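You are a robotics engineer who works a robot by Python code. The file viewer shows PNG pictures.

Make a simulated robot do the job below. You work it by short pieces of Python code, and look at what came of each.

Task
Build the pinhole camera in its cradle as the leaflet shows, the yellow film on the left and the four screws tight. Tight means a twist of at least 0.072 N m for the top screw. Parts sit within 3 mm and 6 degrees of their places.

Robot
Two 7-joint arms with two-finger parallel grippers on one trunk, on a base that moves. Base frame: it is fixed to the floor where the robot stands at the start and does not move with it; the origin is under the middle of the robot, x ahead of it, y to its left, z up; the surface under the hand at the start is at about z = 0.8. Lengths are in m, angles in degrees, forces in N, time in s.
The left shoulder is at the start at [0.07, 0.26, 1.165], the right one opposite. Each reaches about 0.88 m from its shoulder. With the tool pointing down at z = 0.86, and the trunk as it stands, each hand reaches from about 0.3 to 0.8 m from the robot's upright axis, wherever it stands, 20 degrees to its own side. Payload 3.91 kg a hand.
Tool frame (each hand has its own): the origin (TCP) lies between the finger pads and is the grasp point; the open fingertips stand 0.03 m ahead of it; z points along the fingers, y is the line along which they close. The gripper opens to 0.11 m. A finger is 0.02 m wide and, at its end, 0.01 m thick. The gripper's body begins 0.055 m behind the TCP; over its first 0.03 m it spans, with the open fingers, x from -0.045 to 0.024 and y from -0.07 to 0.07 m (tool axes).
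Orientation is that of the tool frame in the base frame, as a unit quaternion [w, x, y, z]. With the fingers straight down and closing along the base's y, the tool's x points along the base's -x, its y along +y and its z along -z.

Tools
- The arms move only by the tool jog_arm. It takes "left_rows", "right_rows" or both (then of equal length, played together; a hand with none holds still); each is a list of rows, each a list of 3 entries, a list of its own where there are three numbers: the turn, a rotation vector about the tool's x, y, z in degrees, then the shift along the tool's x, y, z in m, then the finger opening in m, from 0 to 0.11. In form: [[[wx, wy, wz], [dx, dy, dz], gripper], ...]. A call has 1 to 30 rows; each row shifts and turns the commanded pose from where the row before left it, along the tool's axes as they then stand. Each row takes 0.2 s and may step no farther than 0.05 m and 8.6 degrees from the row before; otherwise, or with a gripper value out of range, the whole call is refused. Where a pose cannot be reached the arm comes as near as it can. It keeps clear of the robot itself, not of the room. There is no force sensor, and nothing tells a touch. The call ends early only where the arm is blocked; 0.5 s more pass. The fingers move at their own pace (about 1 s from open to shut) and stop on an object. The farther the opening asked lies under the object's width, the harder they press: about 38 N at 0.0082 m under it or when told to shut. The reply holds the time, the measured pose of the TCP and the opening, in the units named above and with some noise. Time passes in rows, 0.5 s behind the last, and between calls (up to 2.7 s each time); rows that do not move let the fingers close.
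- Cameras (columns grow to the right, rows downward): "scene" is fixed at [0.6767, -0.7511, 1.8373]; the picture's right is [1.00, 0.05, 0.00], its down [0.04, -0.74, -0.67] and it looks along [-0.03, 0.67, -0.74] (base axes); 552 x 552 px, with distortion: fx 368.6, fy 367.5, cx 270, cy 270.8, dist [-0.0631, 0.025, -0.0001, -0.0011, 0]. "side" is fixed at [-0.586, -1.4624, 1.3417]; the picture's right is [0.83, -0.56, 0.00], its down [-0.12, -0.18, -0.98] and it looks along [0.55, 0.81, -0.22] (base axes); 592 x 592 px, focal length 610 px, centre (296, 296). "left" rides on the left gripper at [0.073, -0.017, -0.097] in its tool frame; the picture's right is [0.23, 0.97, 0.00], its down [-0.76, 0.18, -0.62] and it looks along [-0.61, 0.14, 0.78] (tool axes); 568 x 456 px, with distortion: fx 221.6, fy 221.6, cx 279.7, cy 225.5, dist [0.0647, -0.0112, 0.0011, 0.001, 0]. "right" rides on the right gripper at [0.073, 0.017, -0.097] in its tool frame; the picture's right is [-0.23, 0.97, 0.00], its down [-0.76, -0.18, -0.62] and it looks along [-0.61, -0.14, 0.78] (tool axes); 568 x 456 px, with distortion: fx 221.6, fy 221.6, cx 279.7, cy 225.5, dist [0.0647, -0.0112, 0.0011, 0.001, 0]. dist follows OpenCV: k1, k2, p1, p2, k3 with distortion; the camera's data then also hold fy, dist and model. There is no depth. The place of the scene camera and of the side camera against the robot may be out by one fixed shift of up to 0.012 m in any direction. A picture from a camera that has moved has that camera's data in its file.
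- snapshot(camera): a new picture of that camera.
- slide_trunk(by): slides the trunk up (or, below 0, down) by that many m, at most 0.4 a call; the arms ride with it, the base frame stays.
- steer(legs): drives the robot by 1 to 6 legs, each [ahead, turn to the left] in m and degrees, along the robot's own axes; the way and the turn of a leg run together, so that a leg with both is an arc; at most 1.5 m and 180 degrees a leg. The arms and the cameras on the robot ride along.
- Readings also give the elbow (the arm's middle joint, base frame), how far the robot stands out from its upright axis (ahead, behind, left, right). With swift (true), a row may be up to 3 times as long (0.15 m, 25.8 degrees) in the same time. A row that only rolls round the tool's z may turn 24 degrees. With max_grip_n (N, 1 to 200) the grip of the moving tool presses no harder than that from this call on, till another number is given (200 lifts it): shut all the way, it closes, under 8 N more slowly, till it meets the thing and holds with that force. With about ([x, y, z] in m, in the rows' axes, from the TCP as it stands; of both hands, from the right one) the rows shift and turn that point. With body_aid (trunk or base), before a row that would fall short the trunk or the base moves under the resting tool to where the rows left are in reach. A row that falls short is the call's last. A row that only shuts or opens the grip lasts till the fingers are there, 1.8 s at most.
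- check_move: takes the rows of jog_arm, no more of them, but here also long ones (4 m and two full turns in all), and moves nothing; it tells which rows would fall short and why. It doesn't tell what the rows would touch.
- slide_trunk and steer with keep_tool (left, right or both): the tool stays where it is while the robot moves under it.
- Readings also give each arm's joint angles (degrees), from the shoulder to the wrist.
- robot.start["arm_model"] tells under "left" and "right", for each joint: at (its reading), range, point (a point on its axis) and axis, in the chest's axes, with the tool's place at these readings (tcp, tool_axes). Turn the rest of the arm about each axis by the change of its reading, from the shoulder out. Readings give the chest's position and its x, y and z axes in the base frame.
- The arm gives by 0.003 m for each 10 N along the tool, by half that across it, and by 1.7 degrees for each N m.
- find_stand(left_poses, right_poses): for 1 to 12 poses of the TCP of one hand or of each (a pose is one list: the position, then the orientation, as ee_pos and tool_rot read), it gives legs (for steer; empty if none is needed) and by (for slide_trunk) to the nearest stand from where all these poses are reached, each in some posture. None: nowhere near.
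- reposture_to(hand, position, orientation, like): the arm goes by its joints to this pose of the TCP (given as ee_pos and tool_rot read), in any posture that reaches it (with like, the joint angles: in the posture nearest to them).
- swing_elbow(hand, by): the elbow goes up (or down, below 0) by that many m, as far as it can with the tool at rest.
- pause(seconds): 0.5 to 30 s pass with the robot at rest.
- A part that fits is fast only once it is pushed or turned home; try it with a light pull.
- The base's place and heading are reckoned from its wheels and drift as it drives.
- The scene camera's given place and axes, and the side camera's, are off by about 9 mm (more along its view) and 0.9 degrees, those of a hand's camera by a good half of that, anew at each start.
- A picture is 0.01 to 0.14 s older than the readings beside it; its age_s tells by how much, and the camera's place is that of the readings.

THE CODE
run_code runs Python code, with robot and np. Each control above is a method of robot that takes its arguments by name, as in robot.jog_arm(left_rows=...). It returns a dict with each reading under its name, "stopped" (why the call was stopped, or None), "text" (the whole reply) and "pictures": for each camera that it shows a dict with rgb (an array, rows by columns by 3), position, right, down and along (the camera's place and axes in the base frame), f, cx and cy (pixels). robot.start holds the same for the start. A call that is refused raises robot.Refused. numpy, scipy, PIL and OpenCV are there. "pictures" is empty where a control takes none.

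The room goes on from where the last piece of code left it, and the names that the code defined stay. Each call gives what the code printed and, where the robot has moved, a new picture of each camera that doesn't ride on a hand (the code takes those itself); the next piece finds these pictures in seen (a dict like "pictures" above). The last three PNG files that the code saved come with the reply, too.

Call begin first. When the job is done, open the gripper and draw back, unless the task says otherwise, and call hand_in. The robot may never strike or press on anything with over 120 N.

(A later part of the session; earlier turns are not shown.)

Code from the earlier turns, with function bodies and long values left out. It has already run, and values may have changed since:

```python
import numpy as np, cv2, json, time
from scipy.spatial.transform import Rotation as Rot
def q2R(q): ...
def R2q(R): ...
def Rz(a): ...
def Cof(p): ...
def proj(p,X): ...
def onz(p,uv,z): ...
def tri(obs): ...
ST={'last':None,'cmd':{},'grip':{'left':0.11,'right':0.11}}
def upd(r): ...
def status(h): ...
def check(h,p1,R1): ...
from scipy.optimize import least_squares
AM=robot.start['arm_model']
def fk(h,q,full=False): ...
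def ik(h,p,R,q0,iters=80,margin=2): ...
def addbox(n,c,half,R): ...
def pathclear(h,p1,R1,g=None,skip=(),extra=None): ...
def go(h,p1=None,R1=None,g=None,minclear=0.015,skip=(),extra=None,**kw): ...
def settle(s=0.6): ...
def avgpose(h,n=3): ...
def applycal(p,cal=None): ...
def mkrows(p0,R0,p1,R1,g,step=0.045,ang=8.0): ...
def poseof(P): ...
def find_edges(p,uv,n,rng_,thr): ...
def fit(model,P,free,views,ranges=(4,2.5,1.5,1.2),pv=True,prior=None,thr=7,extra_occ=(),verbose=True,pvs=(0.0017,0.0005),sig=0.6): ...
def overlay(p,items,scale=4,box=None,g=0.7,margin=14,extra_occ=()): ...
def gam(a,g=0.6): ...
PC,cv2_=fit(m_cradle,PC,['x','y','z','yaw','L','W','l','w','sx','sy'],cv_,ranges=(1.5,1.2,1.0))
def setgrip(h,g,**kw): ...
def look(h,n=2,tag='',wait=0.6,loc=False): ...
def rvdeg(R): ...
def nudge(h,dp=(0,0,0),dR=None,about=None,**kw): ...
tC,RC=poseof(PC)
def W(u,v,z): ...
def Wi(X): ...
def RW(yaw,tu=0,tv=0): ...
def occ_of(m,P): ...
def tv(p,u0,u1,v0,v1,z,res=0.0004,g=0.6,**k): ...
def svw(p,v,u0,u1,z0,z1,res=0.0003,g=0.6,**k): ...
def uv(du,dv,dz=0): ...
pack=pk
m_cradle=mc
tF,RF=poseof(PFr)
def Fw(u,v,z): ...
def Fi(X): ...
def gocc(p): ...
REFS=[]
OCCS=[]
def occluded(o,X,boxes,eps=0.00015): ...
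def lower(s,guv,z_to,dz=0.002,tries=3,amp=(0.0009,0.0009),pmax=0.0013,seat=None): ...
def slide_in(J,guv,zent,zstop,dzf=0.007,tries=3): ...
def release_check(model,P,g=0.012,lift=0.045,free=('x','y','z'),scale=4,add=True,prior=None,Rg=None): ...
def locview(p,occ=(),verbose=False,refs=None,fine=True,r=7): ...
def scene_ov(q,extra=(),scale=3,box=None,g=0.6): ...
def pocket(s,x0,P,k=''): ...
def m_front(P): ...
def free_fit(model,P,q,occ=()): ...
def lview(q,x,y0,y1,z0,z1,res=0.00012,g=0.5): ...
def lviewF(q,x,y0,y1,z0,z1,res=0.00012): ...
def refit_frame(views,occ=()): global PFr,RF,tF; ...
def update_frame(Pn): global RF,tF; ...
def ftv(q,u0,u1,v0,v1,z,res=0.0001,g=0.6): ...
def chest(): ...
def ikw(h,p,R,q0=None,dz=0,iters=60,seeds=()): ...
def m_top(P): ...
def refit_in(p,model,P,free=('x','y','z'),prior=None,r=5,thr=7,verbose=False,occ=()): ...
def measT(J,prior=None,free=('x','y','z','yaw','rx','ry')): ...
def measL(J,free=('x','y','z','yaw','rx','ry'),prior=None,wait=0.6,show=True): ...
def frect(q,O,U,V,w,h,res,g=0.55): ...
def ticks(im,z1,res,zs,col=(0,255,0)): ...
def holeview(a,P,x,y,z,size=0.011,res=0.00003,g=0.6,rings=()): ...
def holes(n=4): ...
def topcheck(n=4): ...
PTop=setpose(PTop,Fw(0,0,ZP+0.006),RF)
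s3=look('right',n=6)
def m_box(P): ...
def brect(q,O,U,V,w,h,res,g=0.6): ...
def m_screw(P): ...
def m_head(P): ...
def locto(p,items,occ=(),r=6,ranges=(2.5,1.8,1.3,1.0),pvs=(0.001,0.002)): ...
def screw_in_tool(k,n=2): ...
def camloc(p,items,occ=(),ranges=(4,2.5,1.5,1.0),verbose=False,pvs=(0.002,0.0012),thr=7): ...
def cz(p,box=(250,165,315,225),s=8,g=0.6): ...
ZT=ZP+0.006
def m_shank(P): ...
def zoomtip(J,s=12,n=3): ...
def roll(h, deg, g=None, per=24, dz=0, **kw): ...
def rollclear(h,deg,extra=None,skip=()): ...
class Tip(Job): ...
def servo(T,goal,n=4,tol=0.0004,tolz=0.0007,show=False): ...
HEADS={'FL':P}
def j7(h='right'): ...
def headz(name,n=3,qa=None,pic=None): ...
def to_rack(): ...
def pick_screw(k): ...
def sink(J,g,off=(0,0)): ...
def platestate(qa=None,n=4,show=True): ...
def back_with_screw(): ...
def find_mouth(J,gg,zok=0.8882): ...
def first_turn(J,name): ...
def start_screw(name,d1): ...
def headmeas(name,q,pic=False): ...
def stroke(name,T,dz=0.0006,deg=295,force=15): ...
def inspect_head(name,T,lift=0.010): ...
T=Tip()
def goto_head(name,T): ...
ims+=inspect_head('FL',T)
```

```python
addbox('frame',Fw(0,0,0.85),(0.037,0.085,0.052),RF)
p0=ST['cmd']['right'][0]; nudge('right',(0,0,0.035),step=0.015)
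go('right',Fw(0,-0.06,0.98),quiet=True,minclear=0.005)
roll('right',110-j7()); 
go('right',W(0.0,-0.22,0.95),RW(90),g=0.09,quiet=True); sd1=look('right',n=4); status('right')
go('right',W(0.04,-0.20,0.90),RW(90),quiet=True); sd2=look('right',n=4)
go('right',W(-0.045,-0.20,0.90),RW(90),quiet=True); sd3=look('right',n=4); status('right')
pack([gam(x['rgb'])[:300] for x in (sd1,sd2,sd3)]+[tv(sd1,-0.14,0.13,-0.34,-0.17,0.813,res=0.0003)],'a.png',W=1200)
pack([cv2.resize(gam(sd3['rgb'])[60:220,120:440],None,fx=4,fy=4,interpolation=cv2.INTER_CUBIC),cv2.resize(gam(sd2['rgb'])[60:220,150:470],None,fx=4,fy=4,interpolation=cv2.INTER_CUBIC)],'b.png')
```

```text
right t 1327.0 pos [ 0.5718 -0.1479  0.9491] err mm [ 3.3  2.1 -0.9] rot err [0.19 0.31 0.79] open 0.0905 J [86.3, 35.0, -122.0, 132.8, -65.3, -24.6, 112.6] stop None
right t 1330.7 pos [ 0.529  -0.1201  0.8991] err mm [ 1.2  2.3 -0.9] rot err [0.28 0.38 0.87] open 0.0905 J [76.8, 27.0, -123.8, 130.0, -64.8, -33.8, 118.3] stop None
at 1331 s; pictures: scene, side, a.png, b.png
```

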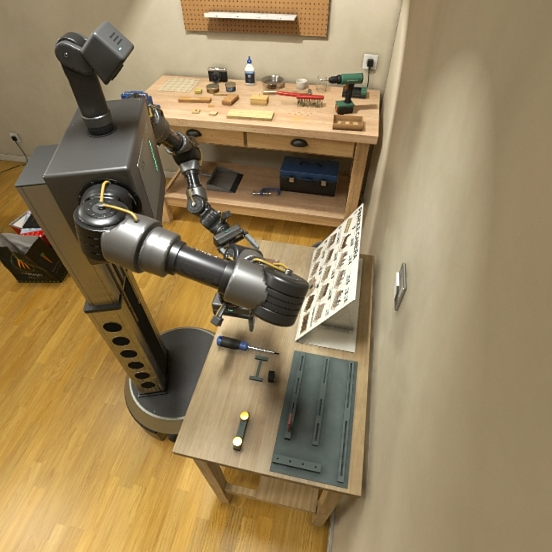

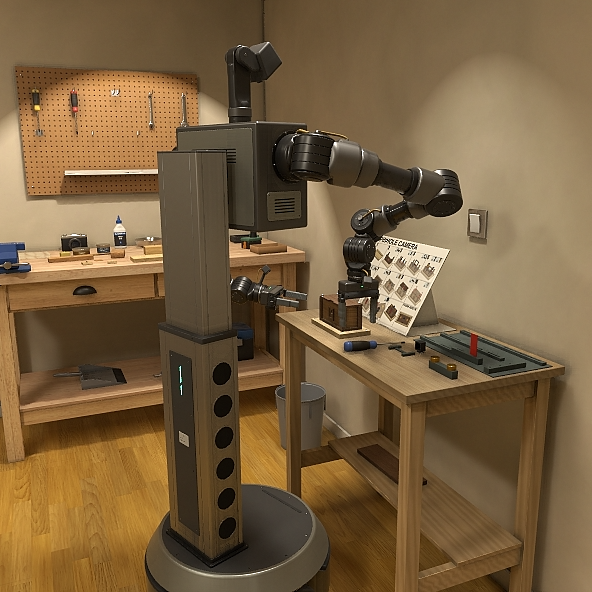

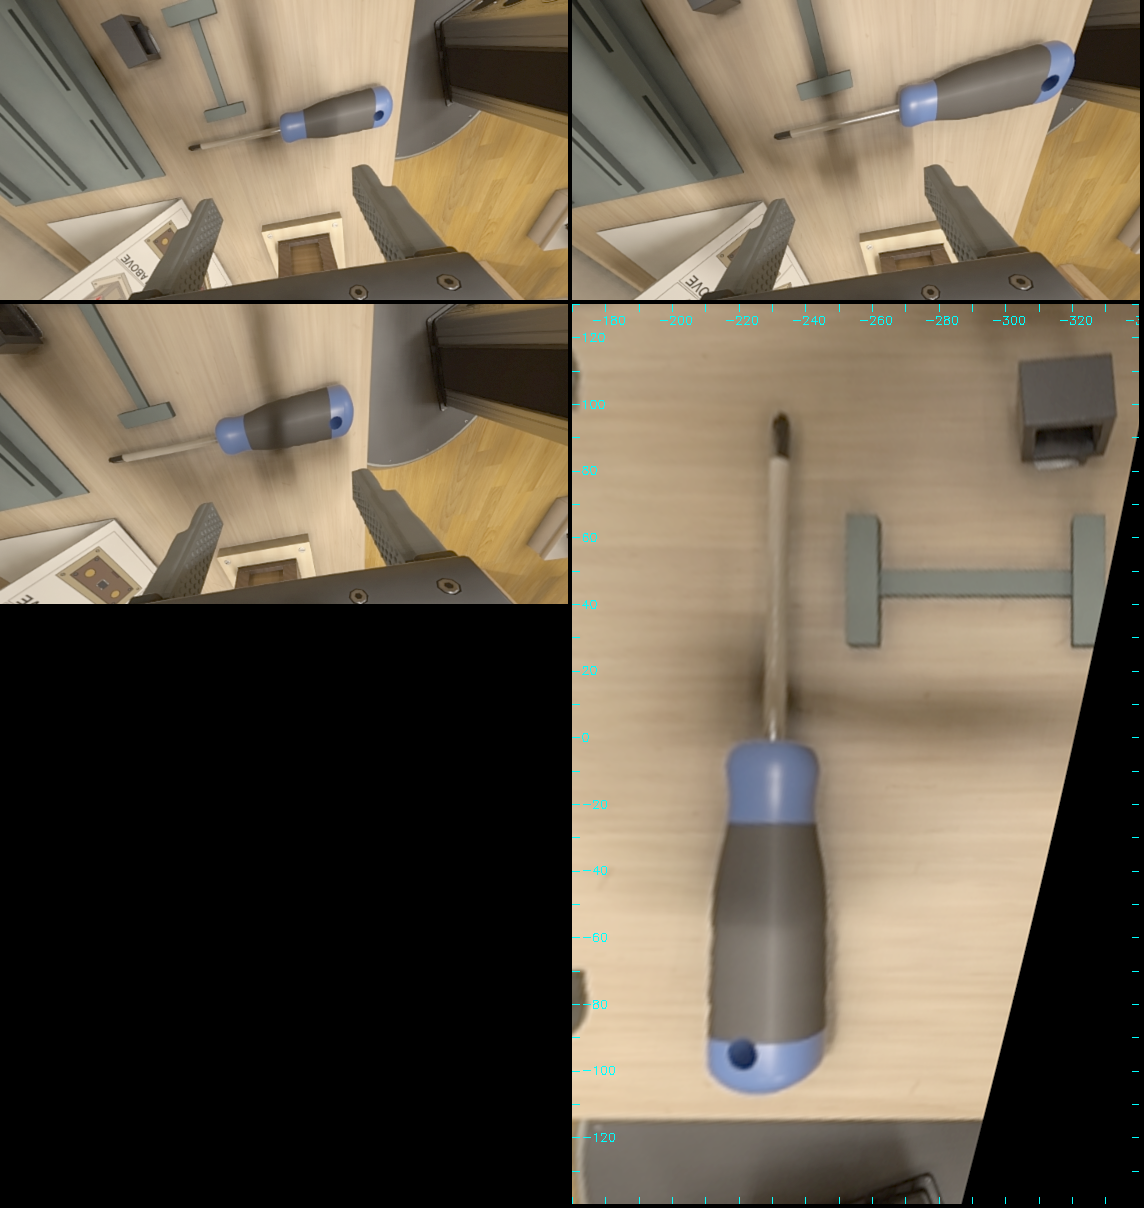

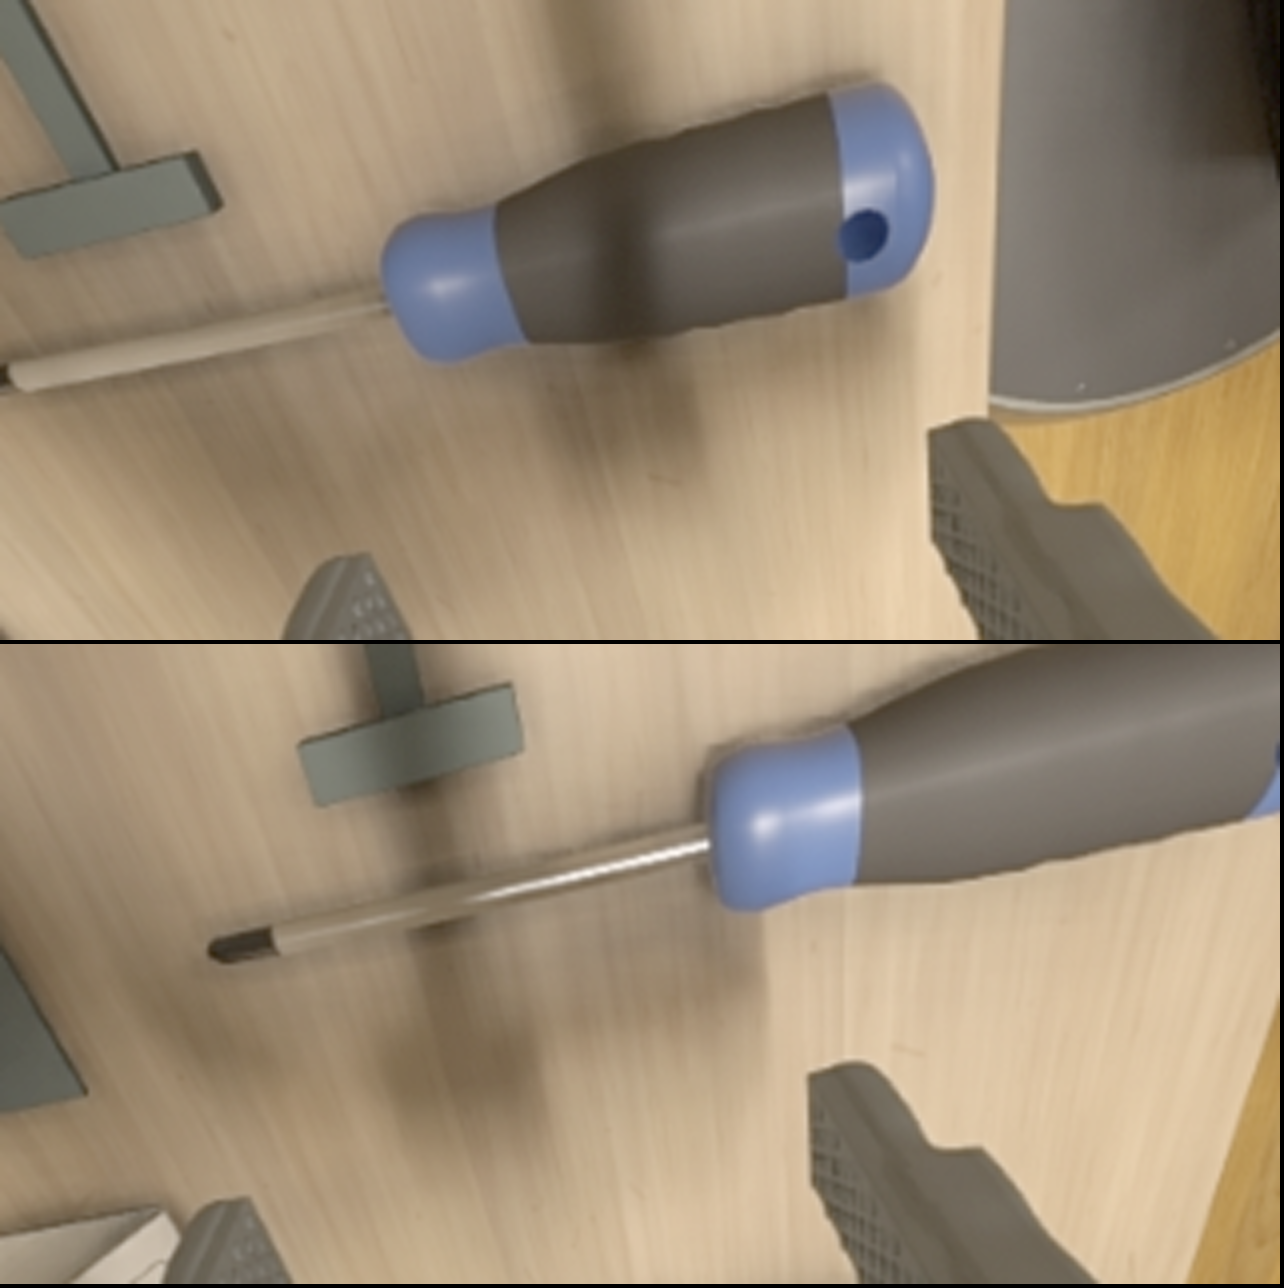

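```python
pm,Rm=avgpose('right',3); ST['cmd']['right']=(ST['cmd']['right'][0],Rm)
print('tip',[ (Wi(x[0]).round(4),x[1]) for x in [tri([(sd1,(188.8,148.5)),(sd2,(201.7,137.3)),(sd3,(108.5,156.5))])]])
print('edge',Wi(onz(sd3,(367.5,140),0.797)),Wi(onz(sd3,(370.5,65),0.797)),Wi(onz(sd1,(402,100),0.797)))
RH=np.c_[[0,0,1.],np.cross(RC[:,0],[0,0,1.]),RC[:,0]]; print(np.linalg.det(RH))
pg=W(-0.075,-0.230,0.814)
print(check('right',pg,RH))
r=robot.find_stand(right_poses=[list(map(float,p_))+R2q(RH) for p_ in (pg,pg-uv(0.07,0),pg+[0,0,0.1])]); print(r['text'])
print(ST['last']['text'])
```

```text
tip [(array([ 0.1005, -0.2309,  0.8065]), [0.77, 0.92, 0.64])]
edge [-0.1217 -0.1927  0.797 ] [-0.1216 -0.2464  0.797 ] [-0.1218 -0.2242  0.797 ]
1.0
right hand would fall short: row 5, 6, 7, 8, 9, 10, 11, 12, 13, 14, 15 (row 5: joint 3, 5 at its end (1 is at the shoulder); short by 0.006 m and 6.0 degrees; another posture of the arm reaches the last pose; with body_aid the robot looks for a place from which the rows are in reach)
legs: [[-0.075, 0.0]]
by: 0.0
time: 1332.2
left_ee_pos: [0.5181, 0.201, 0.8845]
left_tool_rot: [0.27, 0.684, -0.307, 0.605]
left_opening: 0.0998
left_joint angles: [22.1, 44.9, -97.5, 103.1, 33.2, 11.3, -147.8]
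left_elbow: [0.2798, 0.5666, 1.0759]
right_ee_pos: [0.529, -0.1201, 0.8992]
right_tool_rot: [-0.001, -0.647, 0.762, 0.004]
right_opening: 0.0905
right_joint angles: [76.8, 27.0, -123.8, 130.0, -64.8, -33.8, 118.3]
right_elbow: [0.668, -0.2952, 1.2522]
trunk travel left (down, up): [-0.858, 0.082]
robot x, y, heading: [0.1996, 0.0347, 10.2]
stands out: [0.485, 0.284, 0.578, 0.486]
chest position: [0.1966, 0.0346, 1.3476]
chest axes: [[0.984, 0.1782, -0.0001], [-0.1782, 0.984, -0.0001], [0.0001, 0.0001, 1.0]]
at 1332 s; pictures: scene, side
```

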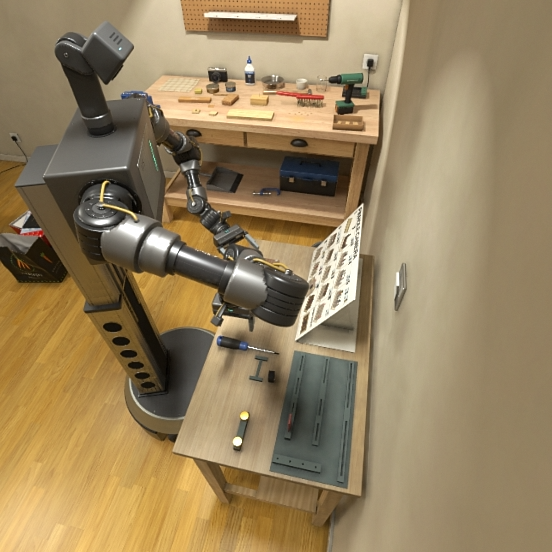

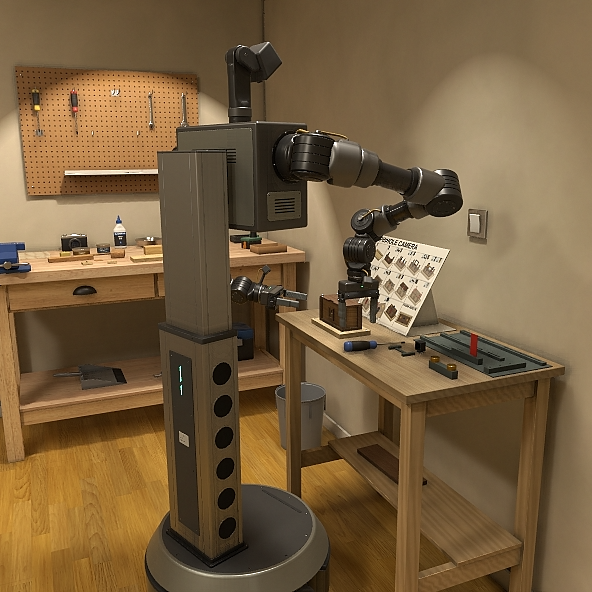

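```python
print(AM['right']['range']); print(np.round(AM['right']['point'],3), AM['right']['tcp'])
cp=np.array(ST['last']['chest position']); CA=np.array(ST['last']['chest axes']).T
def ikc(h,p,R,q0,back=0,dz=0,turn=0):
    c=cp-CA[:,0]*back+[0,0,dz]; A=Rz(turn)@CA
    q,e=ik(h,A.T@(p-c),A.T@R,q0,iters=80); _,_,pts,_=fk(h,q,True)
    return q,e,pts@A.T+c,c,A
q0=np.array(ST['last']['right_joint angles'])
for back in(0,0.1,0.2,0.3):
  for dz in(0,-0.1,-0.2):
    best=None
    for s in ([40,20,-60,100,0,0,0],[0,30,-40,110,30,40,0],[20,50,-90,100,0,50,0],[-30,20,-20,110,0,30,90]):
        q,e,pts,c,A=ikc('right',pg-uv(0.06,0),RH,s,back,dz)
        rg=np.array(AM['right']['range']); m=np.min(np.minimum(q-rg[:,0],rg[:,1]-q))
        if e<1e-3 and (best is None or m>best[0]): best=(m,q,pts)
    if best: print(back,dz,'margin',round(best[0]),best[1].round(0),'elbow',(A.T@(best[2][3]-c)).round(2),'wrist',(A.T@(best[2][5]-c)).round(2))
    else: print(back,dz,None)
```

```text
[[-66.0, 170.0], [-23.0, 147.0], [-147.0, 147.0], [2.0, 144.0], [-84.0, 84.0], [-115.0, 115.0], [-172.0, 172.0]]
[[ 0.07  -0.188  0.   ]
 [ 0.07  -0.26   0.   ]
 [ 0.131 -0.335  0.06 ]
 [ 0.297 -0.49   0.199]
 [ 0.482 -0.345  0.193]
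 [ 0.511 -0.372  0.127]
 [ 0.511 -0.372  0.072]] [0.5113, -0.3725, -0.0629]
0 0 margin 14 [ -34.   -1.  -38.   77.   70.   37. -153.] elbow [-0.12 -0.24 -0.33] wrist [ 0.03 -0.14 -0.53]
0 -0.1 margin 2 [ -35.   11.  -57.  104.   80.   26. -170.] elbow [-0.13 -0.31 -0.32] wrist [ 0.03 -0.14 -0.43]
0 -0.2 margin 5 [-48.  10. -51. 129.  62.  27. 167.] elbow [-0.2  -0.3  -0.27] wrist [ 0.03 -0.14 -0.33]
0.1 0 margin 14 [ -22.    2.  -42.   76.   70.   25. -156.] elbow [-0.05 -0.25 -0.36] wrist [ 0.13 -0.14 -0.53]
0.1 -0.1 margin 2 [-41. -14. -12. 109.  21.  26. 170.] elbow [-0.15 -0.16 -0.29] wrist [ 0.13 -0.14 -0.43]
0.1 -0.2 margin 10 [-35.   4. -43. 129.  56.  13. 162.] elbow [-0.13 -0.27 -0.32] wrist [ 0.13 -0.14 -0.33]
0.2 0 margin 13 [  -9.    2.  -46.   69.   71.   15. -155.] elbow [ 0.03 -0.25 -0.38] wrist [ 0.23 -0.14 -0.53]
0.2 -0.1 margin 4 [-26. -14. -12. 103.  25.  17. 168.] elbow [-0.07 -0.16 -0.34] wrist [ 0.23 -0.14 -0.43]
0.2 -0.2 margin 12 [-22.  -2. -34. 123.  50.   1. 160.] elbow [-0.05 -0.23 -0.36] wrist [ 0.23 -0.14 -0.33]
0.3 0 margin 12 [   7.    1.  -51.   53.   72.    6. -146.] elbow [ 0.13 -0.24 -0.37] wrist [ 0.33 -0.14 -0.53]
0.3 -0.1 margin 5 [-12. -18.  -4.  94.  20.  13. 165.] elbow [ 0.03 -0.14 -0.36] wrist [ 0.33 -0.14 -0.43]
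0.3 -0.2 margin 11 [ -9.  -8. -24. 112.  42.  -5. 161.] elbow [ 0.04 -0.2  -0.37] wrist [ 0.33 -0.14 -0.33]
at 1332 s; pictures: none, as the robot has not moved
```

```python
def checkpath(h,wps,start=None):
    p0,R0=ST['cmd'][h] if start is None else start; rows=[]
    for p1,R1 in wps:
        rows+=mkrows(p0,R0,np.array(p1,float),R1,ST['grip'][h],0.15,25); p0,R0=np.array(p1,float),R1
    if len(rows)>30: return 'too long %d'%len(rows)
    return robot.check_move(**{h+'_rows':rows})['text']
def Rv(a): return Rot.from_rotvec(RC[:,1]*a,degrees=True).as_matrix()
print(rvdeg(Rv(-90)@RW(180)@RH.T))
hd=CA[:,0]*[1,1,0]
for back in(0.13,0.2):
  s=hd*back
  for nm,wps in dict(
    a=[(W(0.0,-0.3,0.98)+s,RW(180)),(W(0.05,-0.35,1.0)+s,Rv(-45)@RW(180)),(W(0.05,-0.35,0.98)+s,RH),(pg+[0,0,0.1]+s,RH),(pg+s,RH)],
    b=[(W(0.0,-0.3,0.98)+s,RW(180)),(W(0.1,-0.45,1.1)+s,Rv(-45)@RW(180)),(W(0.15,-0.45,1.15)+s,RH),(pg+[0,0,0.1]+s,RH),(pg+s,RH)],
    c=[(W(0.0,-0.3,0.98)+s,RW(180)),(W(0.0,-0.3,0.93)+s,RH),(pg+[0,0,0.1]+s,RH),(pg+s,RH)]).items():
    print(back,nm,checkpath('right',wps)[:330])
```

```text
[ 0. -0.  0.]
0.13 a right hand would fall short: row 7, 8, 9, 10, 11 (row 7: joint 3, 5 at its end (1 is at the shoulder); short by 0.008 m and 18.0 degrees; another posture of the arm reaches the last pose; with body_aid the robot looks for a place from which the rows are in reach)
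0.13 b right hand would fall short: row 10, 11 (row 10: joint 5, 7 at its end (1 is at the shoulder); short by 0.099 m and 1.0 degrees; another posture of the arm reaches the last pose; with body_aid the robot looks for a place from which the rows are in reach)
0.13 c right hand would fall short: row 6, 7, 8, 9, 10 (row 6: joint 3, 5 at its end (1 is at the shoulder); short by 0.003 m and 4.0 degrees; another posture of the arm reaches the last pose; with body_aid the robot looks for a place from which the rows are in reach)
0.2 a right hand would fall short: row 8, 9, 10, 11 (row 8: the arm would meet the robot's body; short by 0.006 m and 13.0 degrees; another posture of the arm reaches the last pose; with body_aid the robot looks for a place from which the rows are in reach)
0.2 b every row is in reach
0.2 c right hand would fall short: row 7, 8, 9, 10 (row 7: joint 3, 5 at its end (1 is at the shoulder); short by 0.009 m and 16.0 degrees; another posture of the arm reaches the last pose; with body_aid the robot looks for a place from which the rows are in reach)
at 1332 s; pictures: scene, side
```

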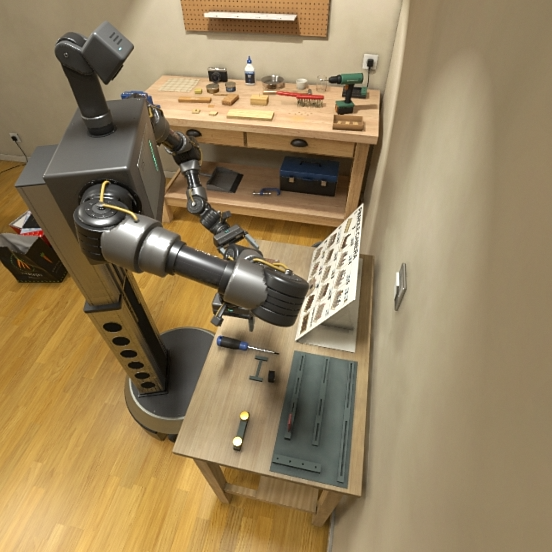

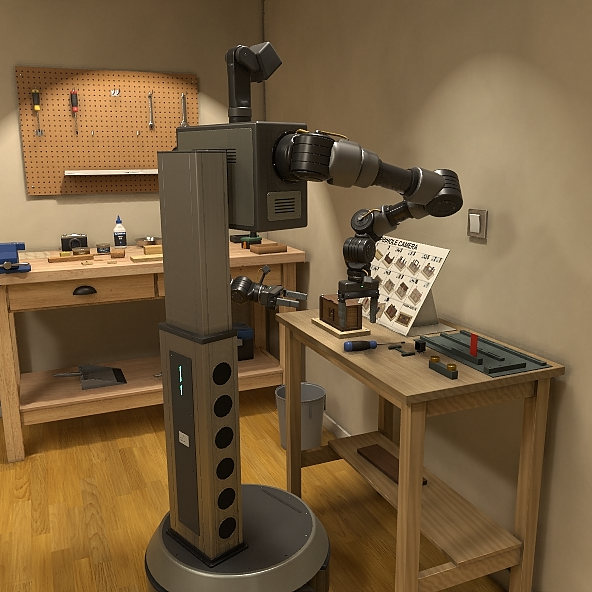

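```python
# profile: distance from the tip, radius
PROF=np.array([(0.004,0.0024),(0.008,0.0027),(0.016,0.003),(0.095,0.003)]); PROFH=np.array([(0.106,0.0137),(0.112,0.0137),(0.122,0.0131),(0.128,0.0137),(0.137,0.0157),(0.146,0.0168),(0.16,0.0173),(0.19,0.0174)])
def sd_pts(tip,d,cam,prof=None,which='both'):
    # d: unit vector from the tip to the handle
    S=[];Rr=[]
    if which in('both','shaft'): s=np.arange(0.005,0.094,0.002); S+=list(s); Rr+=list(np.interp(s,*PROF.T))
    if which in('both','handle'): s=np.arange(0.107,0.19,0.002); S+=list(s); Rr+=list(np.interp(s,*(PROFH if prof is None else prof).T))
    S=np.array(S); Rr=np.array(Rr); Cc=tip+S[:,None]*d; w=cam-Cc; w-=(w@d)[:,None]*d; L=np.linalg.norm(w,axis=1); w/=L[:,None]; n=np.cross(d,w); sn=Rr/L; cs=np.sqrt(1-np.minimum(sn,0.99)**2)
    X=np.vstack([Cc+Rr[:,None]*(w*sn[:,None]+sg*n*cs[:,None]) for sg in(1,-1)])
    return X,np.r_[S,S],np.vstack([n,-n])
def dvec(d0,a,b):
    e1=np.cross(d0,[0.3,0.2,0.93]); e1/=np.linalg.norm(e1); e2=np.cross(d0,e1); d=d0+a*e1+b*e2; return d/np.linalg.norm(d)
def sd_fit(tip,d,views,tips,ranges=(4,2.5,1.5),pv=0.0008,thr=5,which='both',fitprof=False,occ=(),prior=None,smax=1):
    x=np.zeros(5+3*len(views)+len(PROFH))
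    def un(x): 
        pr=PROFH.copy(); pr[:,1]+=x[5+3*len(views):]
        return tip+x[:3],dvec(d,x[3],x[4]),pr
    def vw(x,k): q=dict(views[k]); q['position']=q['position']+x[5+3*k:8+3*k]; return q
    for rg in ranges:
        obs=[]; t_,d_,pr=un(x)
        for k in range(len(views)):
            q=vw(x,k); X,S,N=sd_pts(t_,d_,q['position'],pr,which); u=proj(q,X); tg=proj(q,X+d_*1e-3)-u; tg/=np.linalg.norm(tg,axis=1)[:,None]; n=np.c_[-tg[:,1],tg[:,0]]
            ok=(u[:,0]>6)&(u[:,0]<561)&(u[:,1]>6)&(u[:,1]<449)&(S<smax)
            for (to,Ro,Bo) in list(occ)+[gocc(q)]: ok&=~occluded((q['position']-to)@Ro,(X-to)@Ro,Bo,eps=-0.0005)
            off,o2,st=find_edges(q,u,n,rg,thr); ok&=o2; obs.append((ok,u+n*off[:,None],n))
        def res(x):
            t_,d_,pr=un(x); r=[]
            for k in range(len(views)):
                q=vw(x,k); X,S,N=sd_pts(t_,d_,q['position'],pr,which); ok,m_,n=obs[k]; r.append(((proj(q,X)-m_)*n).sum(1)[ok]/0.6)
                if tips[k] is not None: r.append((proj(q,t_)-np.array(tips[k]))/0.25)
            r.append(x[5:5+3*len(views)]/pv); r.append(x[5+3*len(views):]/(0.001 if fitprof else 1e-6))
            if prior is not None: r.append(prior(t_,d_))
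            return np.concatenate(r)
        o=least_squares(res,x,loss='soft_l1',x_scale=0.001); x=o.x
    t_,d_,pr=un(x); print('n',[int(o_[0].sum()) for o_ in obs],'med',np.median(np.abs(o.fun)).round(2))
    return t_,d_,pr,[vw(x,k) for k in range(len(views))]
def sd_ov(q,tip,d,scale=4,margin=16,box=None,g=0.7):
    X,S,N=sd_pts(tip,d,q['position']); u=proj(q,np.vstack([X,tip]))
    if box is None: box=(max(0,int(u[:,0].min())-margin),max(0,int(u[:,1].min())-margin),min(568,int(u[:,0].max())+margin),min(456,int(u[:,1].max())+margin))
    im=cv2.resize(gam(q['rgb'][box[1]:box[3],box[0]:box[2]],g),None,fx=scale,fy=scale,interpolation=cv2.INTER_CUBIC)
    for i,(a,b) in enumerate(u):
        a,b=int(round((a-box[0]+.5)*scale-.5)),int(round((b-box[1]+.5)*scale-.5))
        if 0<a<im.shape[1]-1 and 0<b<im.shape[0]-1: im[b-1:b+1,a-1:a+1]=(0,255,0) if i<len(u)-1 else (255,0,0)
    return im
go('right',W(0.0,-0.26,0.93),RW(180),quiet=True); go('right',W(0.0,-0.26,0.90),RW(270),quiet=True); sd4=look('right',n=4)
tip0=W(0.0995,-0.2315,0.811); d0=W(-0.1,-0.228,0.814)-tip0; d0/=np.linalg.norm(d0)
tipW,dW,pr,vs=sd_fit(tip0,d0,[sd1,sd2,sd3,sd4],[(188.8,148.5),(201.7,137.3),(108.5,156.5),None],fitprof=True)
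print(Wi(tipW),dW@RC,pr.T*1000, 'axis at handle',Wi(tipW+dW*0.17)); 
pack([sd_ov(v,tipW,dW,3) for v in vs],'a.png')
```

```text
n [172, 163, 173, 132] med 0.43
[ 0.1021 -0.2303  0.8024] [-0.9997  0.0218 -0.007 ] [[106.     112.     122.     128.     137.     146.     160.     190.    ]
 [ 12.7595  14.0678  13.4574  13.2667  14.4513  16.1828  17.4942  17.8571]] axis at handle [-0.0678 -0.2266  0.8012]
at 1339 s; pictures: scene, side, a.png
```

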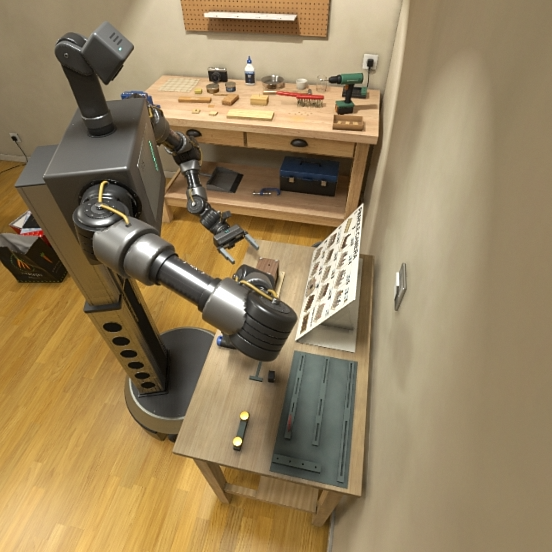

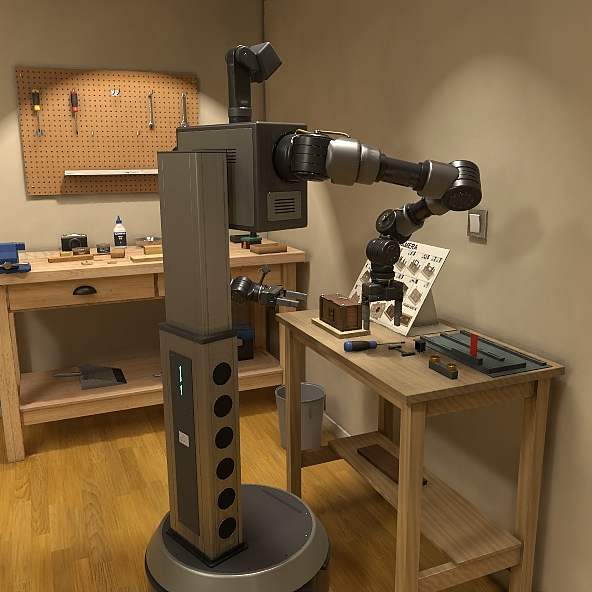

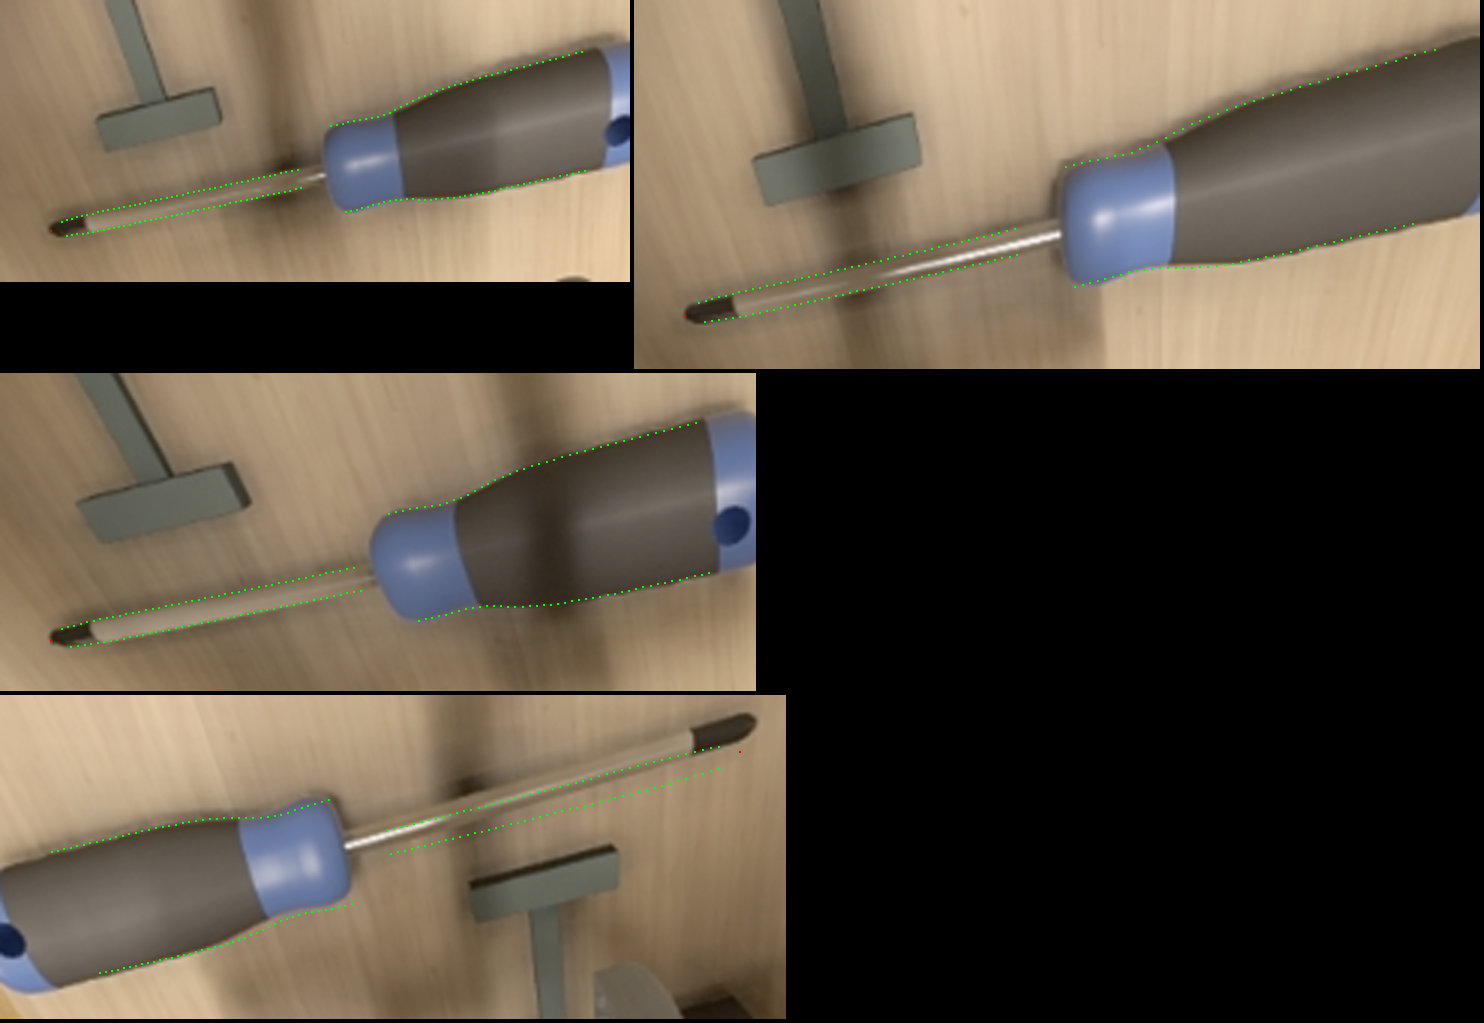

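```python
t4=proj(vs[3],tipW)+np.array([16/3,-32/3]); print(t4)
X,e=tri([(sd1,(188.8,148.5)),(sd2,(201.7,137.3)),(sd3,(108.5,156.5)),(sd4,t4)]); print(Wi(X),e)
d0=W(-0.1,-0.229,0.814)-X; d0/=np.linalg.norm(d0)
tipW,dW,pr,vs=sd_fit(X,d0,[sd1,sd2,sd3,sd4],[(188.8,148.5),(201.7,137.3),(108.5,156.5),t4],fitprof=True,pv=0.0005,ranges=(5,3,2,1.5))
print(Wi(tipW),dW@RC,pr.T*1000, 'axis at handle',Wi(tipW+dW*0.17)); print([((v['position']-s['position'])*1000).round(1) for v,s in zip(vs,[sd1,sd2,sd3,sd4])])
PROFH[:]=pr
pack([sd_ov(v,tipW,dW,3,margin=30) for v in vs]+[sd_ov(s3,tipW,dW,6)],'a.png')
```

```text
[405.6664  83.064 ]
[ 0.1039 -0.229   0.8004] [1.18, 0.34, 2.57, 1.61]
n [173, 165, 174, 172] med 0.36
[ 0.1033 -0.2299  0.8027] [-0.9983  0.005   0.0588] [[106.     112.     122.     128.     137.     146.     160.     190.    ]
 [ 11.4878  13.6735  12.8093  12.6598  14.1805  15.9368  16.7131  16.9447]] axis at handle [-0.0664 -0.229   0.8127]
[array([ 1.6, -0.4, -0.1]), array([ 0.4, -0.4, -0.1]), array([-0.4,  0.2, -0.4]), array([-3.2,  0.8,  8. ])]
at 1339 s; pictures: a.png
```

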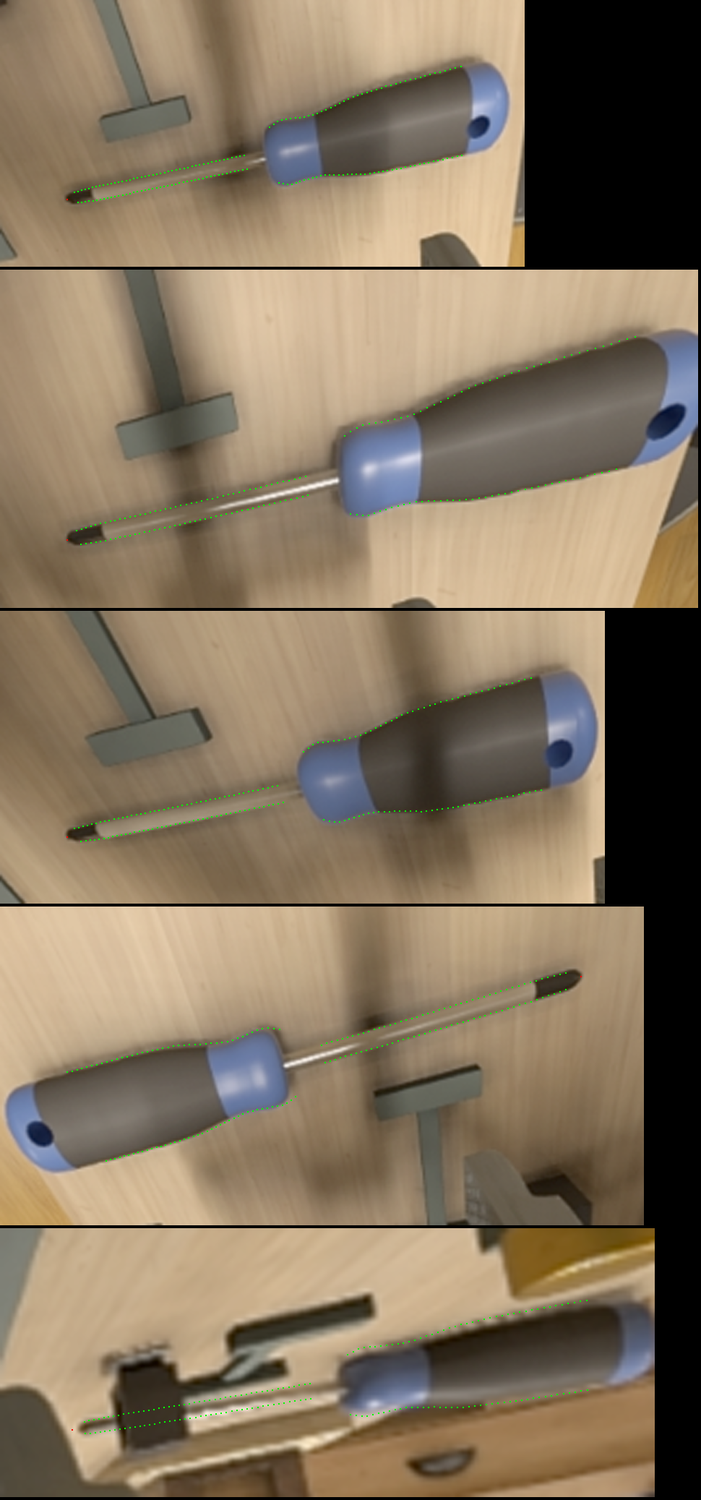

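```python
go('right',W(0.0,-0.28,0.94),RW(180),quiet=True); go('right',W(0.0,-0.28,0.94),RW(90),quiet=True)
Rt2=Rot.from_rotvec(RF@np.array([55.,0,0]),degrees=True).as_matrix()@RW(90)
print(pathclear('right',W(-0.01,-0.27,0.94),Rt2),check('right',W(-0.01,-0.27,0.94),Rt2))
go('right',W(-0.01,-0.27,0.94),Rt2,quiet=True)
print(pathclear('right',W(-0.01,-0.25,0.90),Rt2),check('right',W(-0.01,-0.25,0.90),Rt2))
go('right',W(-0.01,-0.25,0.90),Rt2,quiet=True,minclear=0.008,step=0.02); status('right')
sd5=look('right',n=4); print(Wi(sd5['position']))
pack([gam(sd5['rgb']),sd_ov(sd5,tipW,dW,3,margin=30),svw(sd5,-0.2295,-0.13,0.12,0.785,0.85,res=0.0002)],'a.png')
```

```text
(0.05204387280940672, 'small') every row is in reach
(0.012170537774844697, 'small') every row is in reach
right t 1346.8 pos [ 0.5547 -0.1764  0.899 ] err mm [ 1.3  1.4 -1. ] rot err [-0.18  0.17  0.03] open 0.0905 J [51.6, 71.0, -118.3, 117.1, 8.0, 5.5, 38.2] stop None
[-0.0257 -0.3756  0.8918]
at 1347 s; pictures: scene, side, a.png
```

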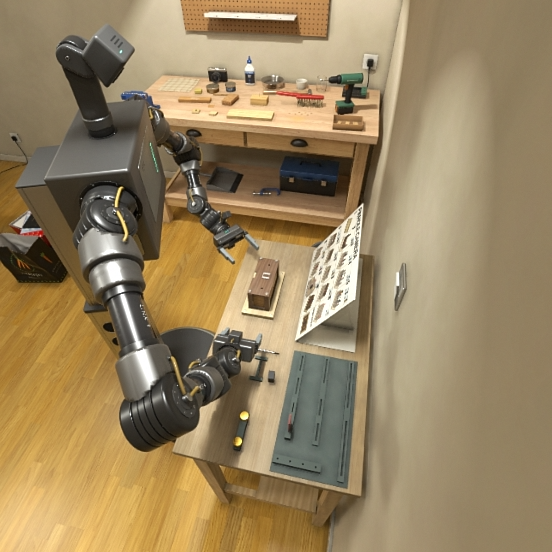

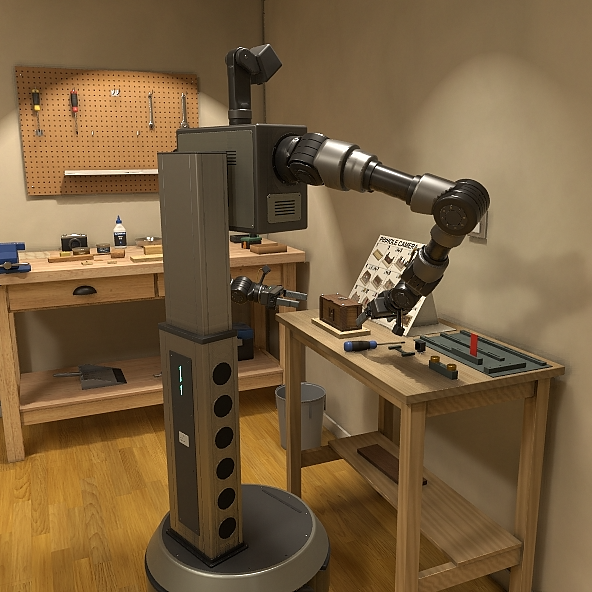

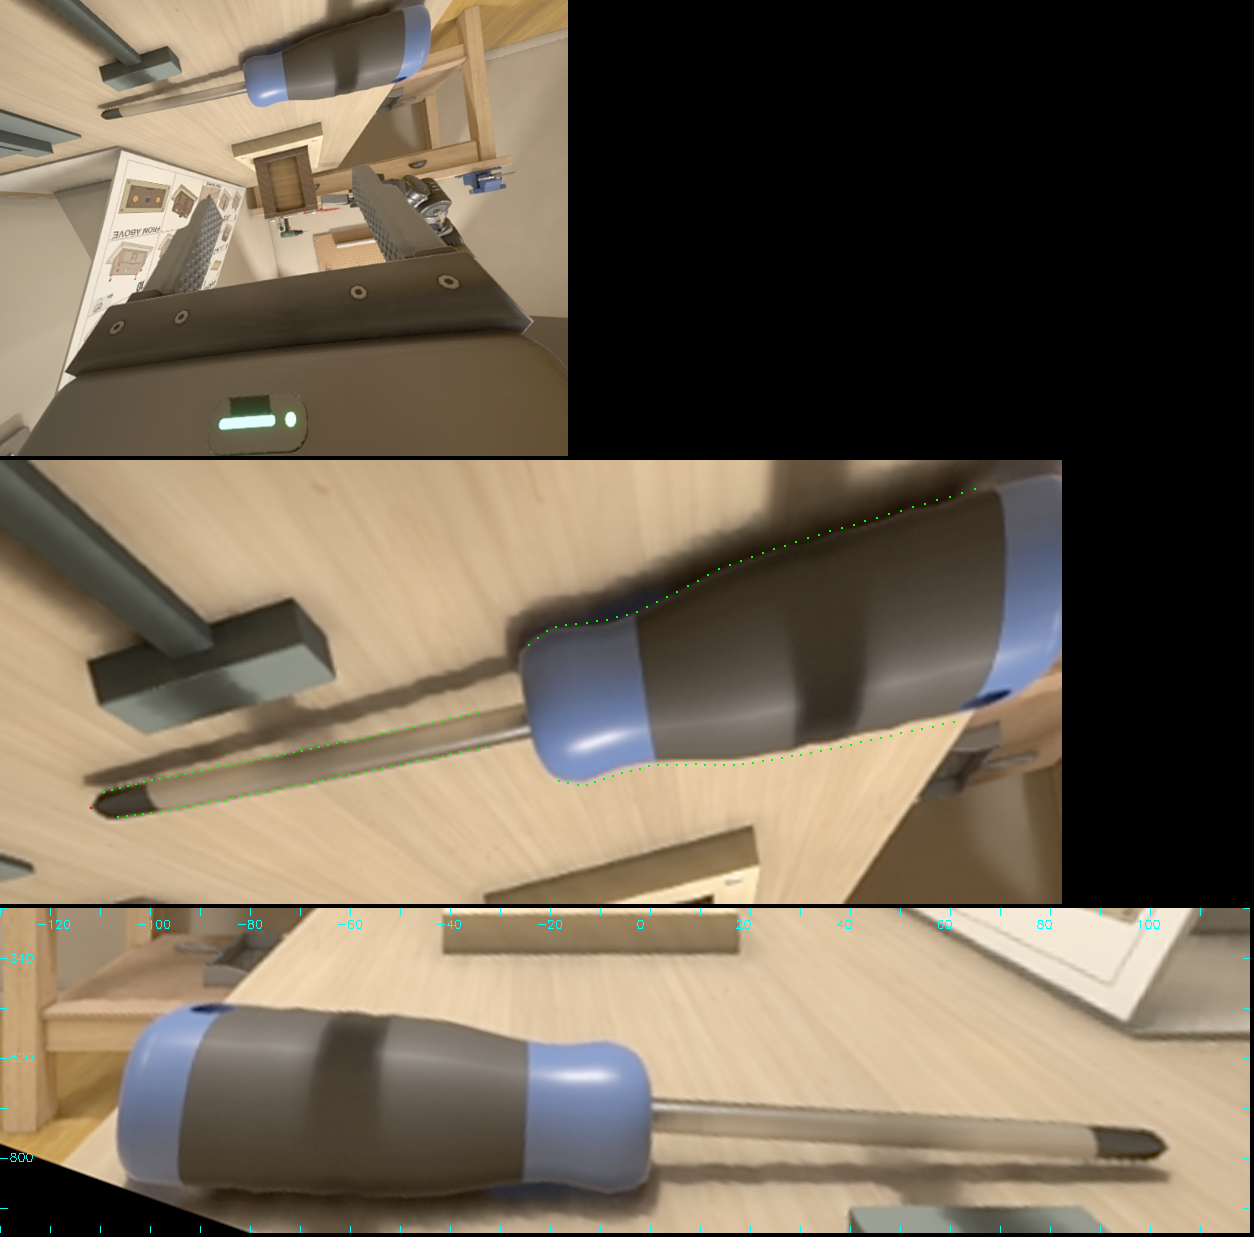

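```python
tipW=W(0.1033,-0.2300,0.8027); dW=W(-0.07,-0.2291,0.8127)-tipW; dW/=np.linalg.norm(dW); SD0=(tipW.copy(),dW.copy())
go('right',W(-0.01,-0.27,0.95),Rt2,quiet=True); go('right',W(0.0,-0.29,0.96),RW(90),quiet=True); go('right',W(0.0,-0.3,0.98),RW(180),g=0.06,quiet=True)
REG=[np.eye(3),np.zeros(3)]
def meas(h,r=None):
    r=r or ST['last']
    return REG[0]@np.array(r[h+'_ee_pos'])+REG[1],REG[0]@q2R(r[h+'_tool_rot'])
def view(h,n=2,tag='',wait=0.8):
    if wait: settle(wait)
    ps=[robot.snapshot(camera=h)['pictures'][h] for i in range(n)]
    p=dict(ps[0]); p['rgb']=np.round(np.mean([x['rgb'].astype(float) for x in ps],0)).astype(np.uint8)
    p['pos0']=REG[0]@np.mean([x['position'] for x in ps],0)+REG[1]; p['C0']=REG[0]@Rot.from_matrix([Cof(x) for x in ps]).mean().as_matrix()
    p['h']=h; p['tag']=tag; p['tcp'],p['R']=meas(h); p['open']=ST['last'][h+'_opening']; p['J']=ST['last'][h+'_joint angles']; p['cmd']=ST['cmd'][h]
    applycal(p); return p
def regcheck(h='left',n=6):
    b=look(h,n=n); items=REFS+[(m_cradle,PC)]; oc=[occ_of(*o) for o in OCCS]
    q=locto(b,items,oc,r=10,ranges=(4,2.5,1.8,1.3,1.0),pvs=(0.01,0.01))
    dR=Cof(q)@Cof(b).T; c=Fw(0,0,0.87); dt=dR@(c-b['position'])+q['position']-c
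    print('reg rot',rvdeg(dR).round(2),'shift at the camera body',(dt@RF*1000).round(2),'score',round(q['score'],2)); return dR,dt,q
reg0=regcheck()
def base_move(legs,**kw):
    offs={}
    for h in('left','right'):
        p,R=avgpose(h,2); offs[h]=R.T@(ST['cmd'][h][0]-p)
    r=upd(robot.steer(legs=legs,**kw)); print(r['stopped'],r['robot x, y, heading']); settle(1.0)
    for h in('left','right'):
        p,R=avgpose(h,3); ST['cmd'][h]=(p+R@offs[h],R)
base_move([[-0.2,0]])
reg1=regcheck(); pack([overlay(reg1[2],[(m_top,PTop),(m_cradle,PC)],6)],'a.png')
```

```text
reg rot [-0.11 -0.27 -0.19] shift at the camera body [-2.65  0.64 -3.93] score 0.66
None [-0.0013, -0.0018, 10.3]
reg rot [-0.03 -0.04 -0.39] shift at the camera body [-5.59 -1.27 -2.46] score 0.74
at 1364 s; pictures: scene, side, a.png
```

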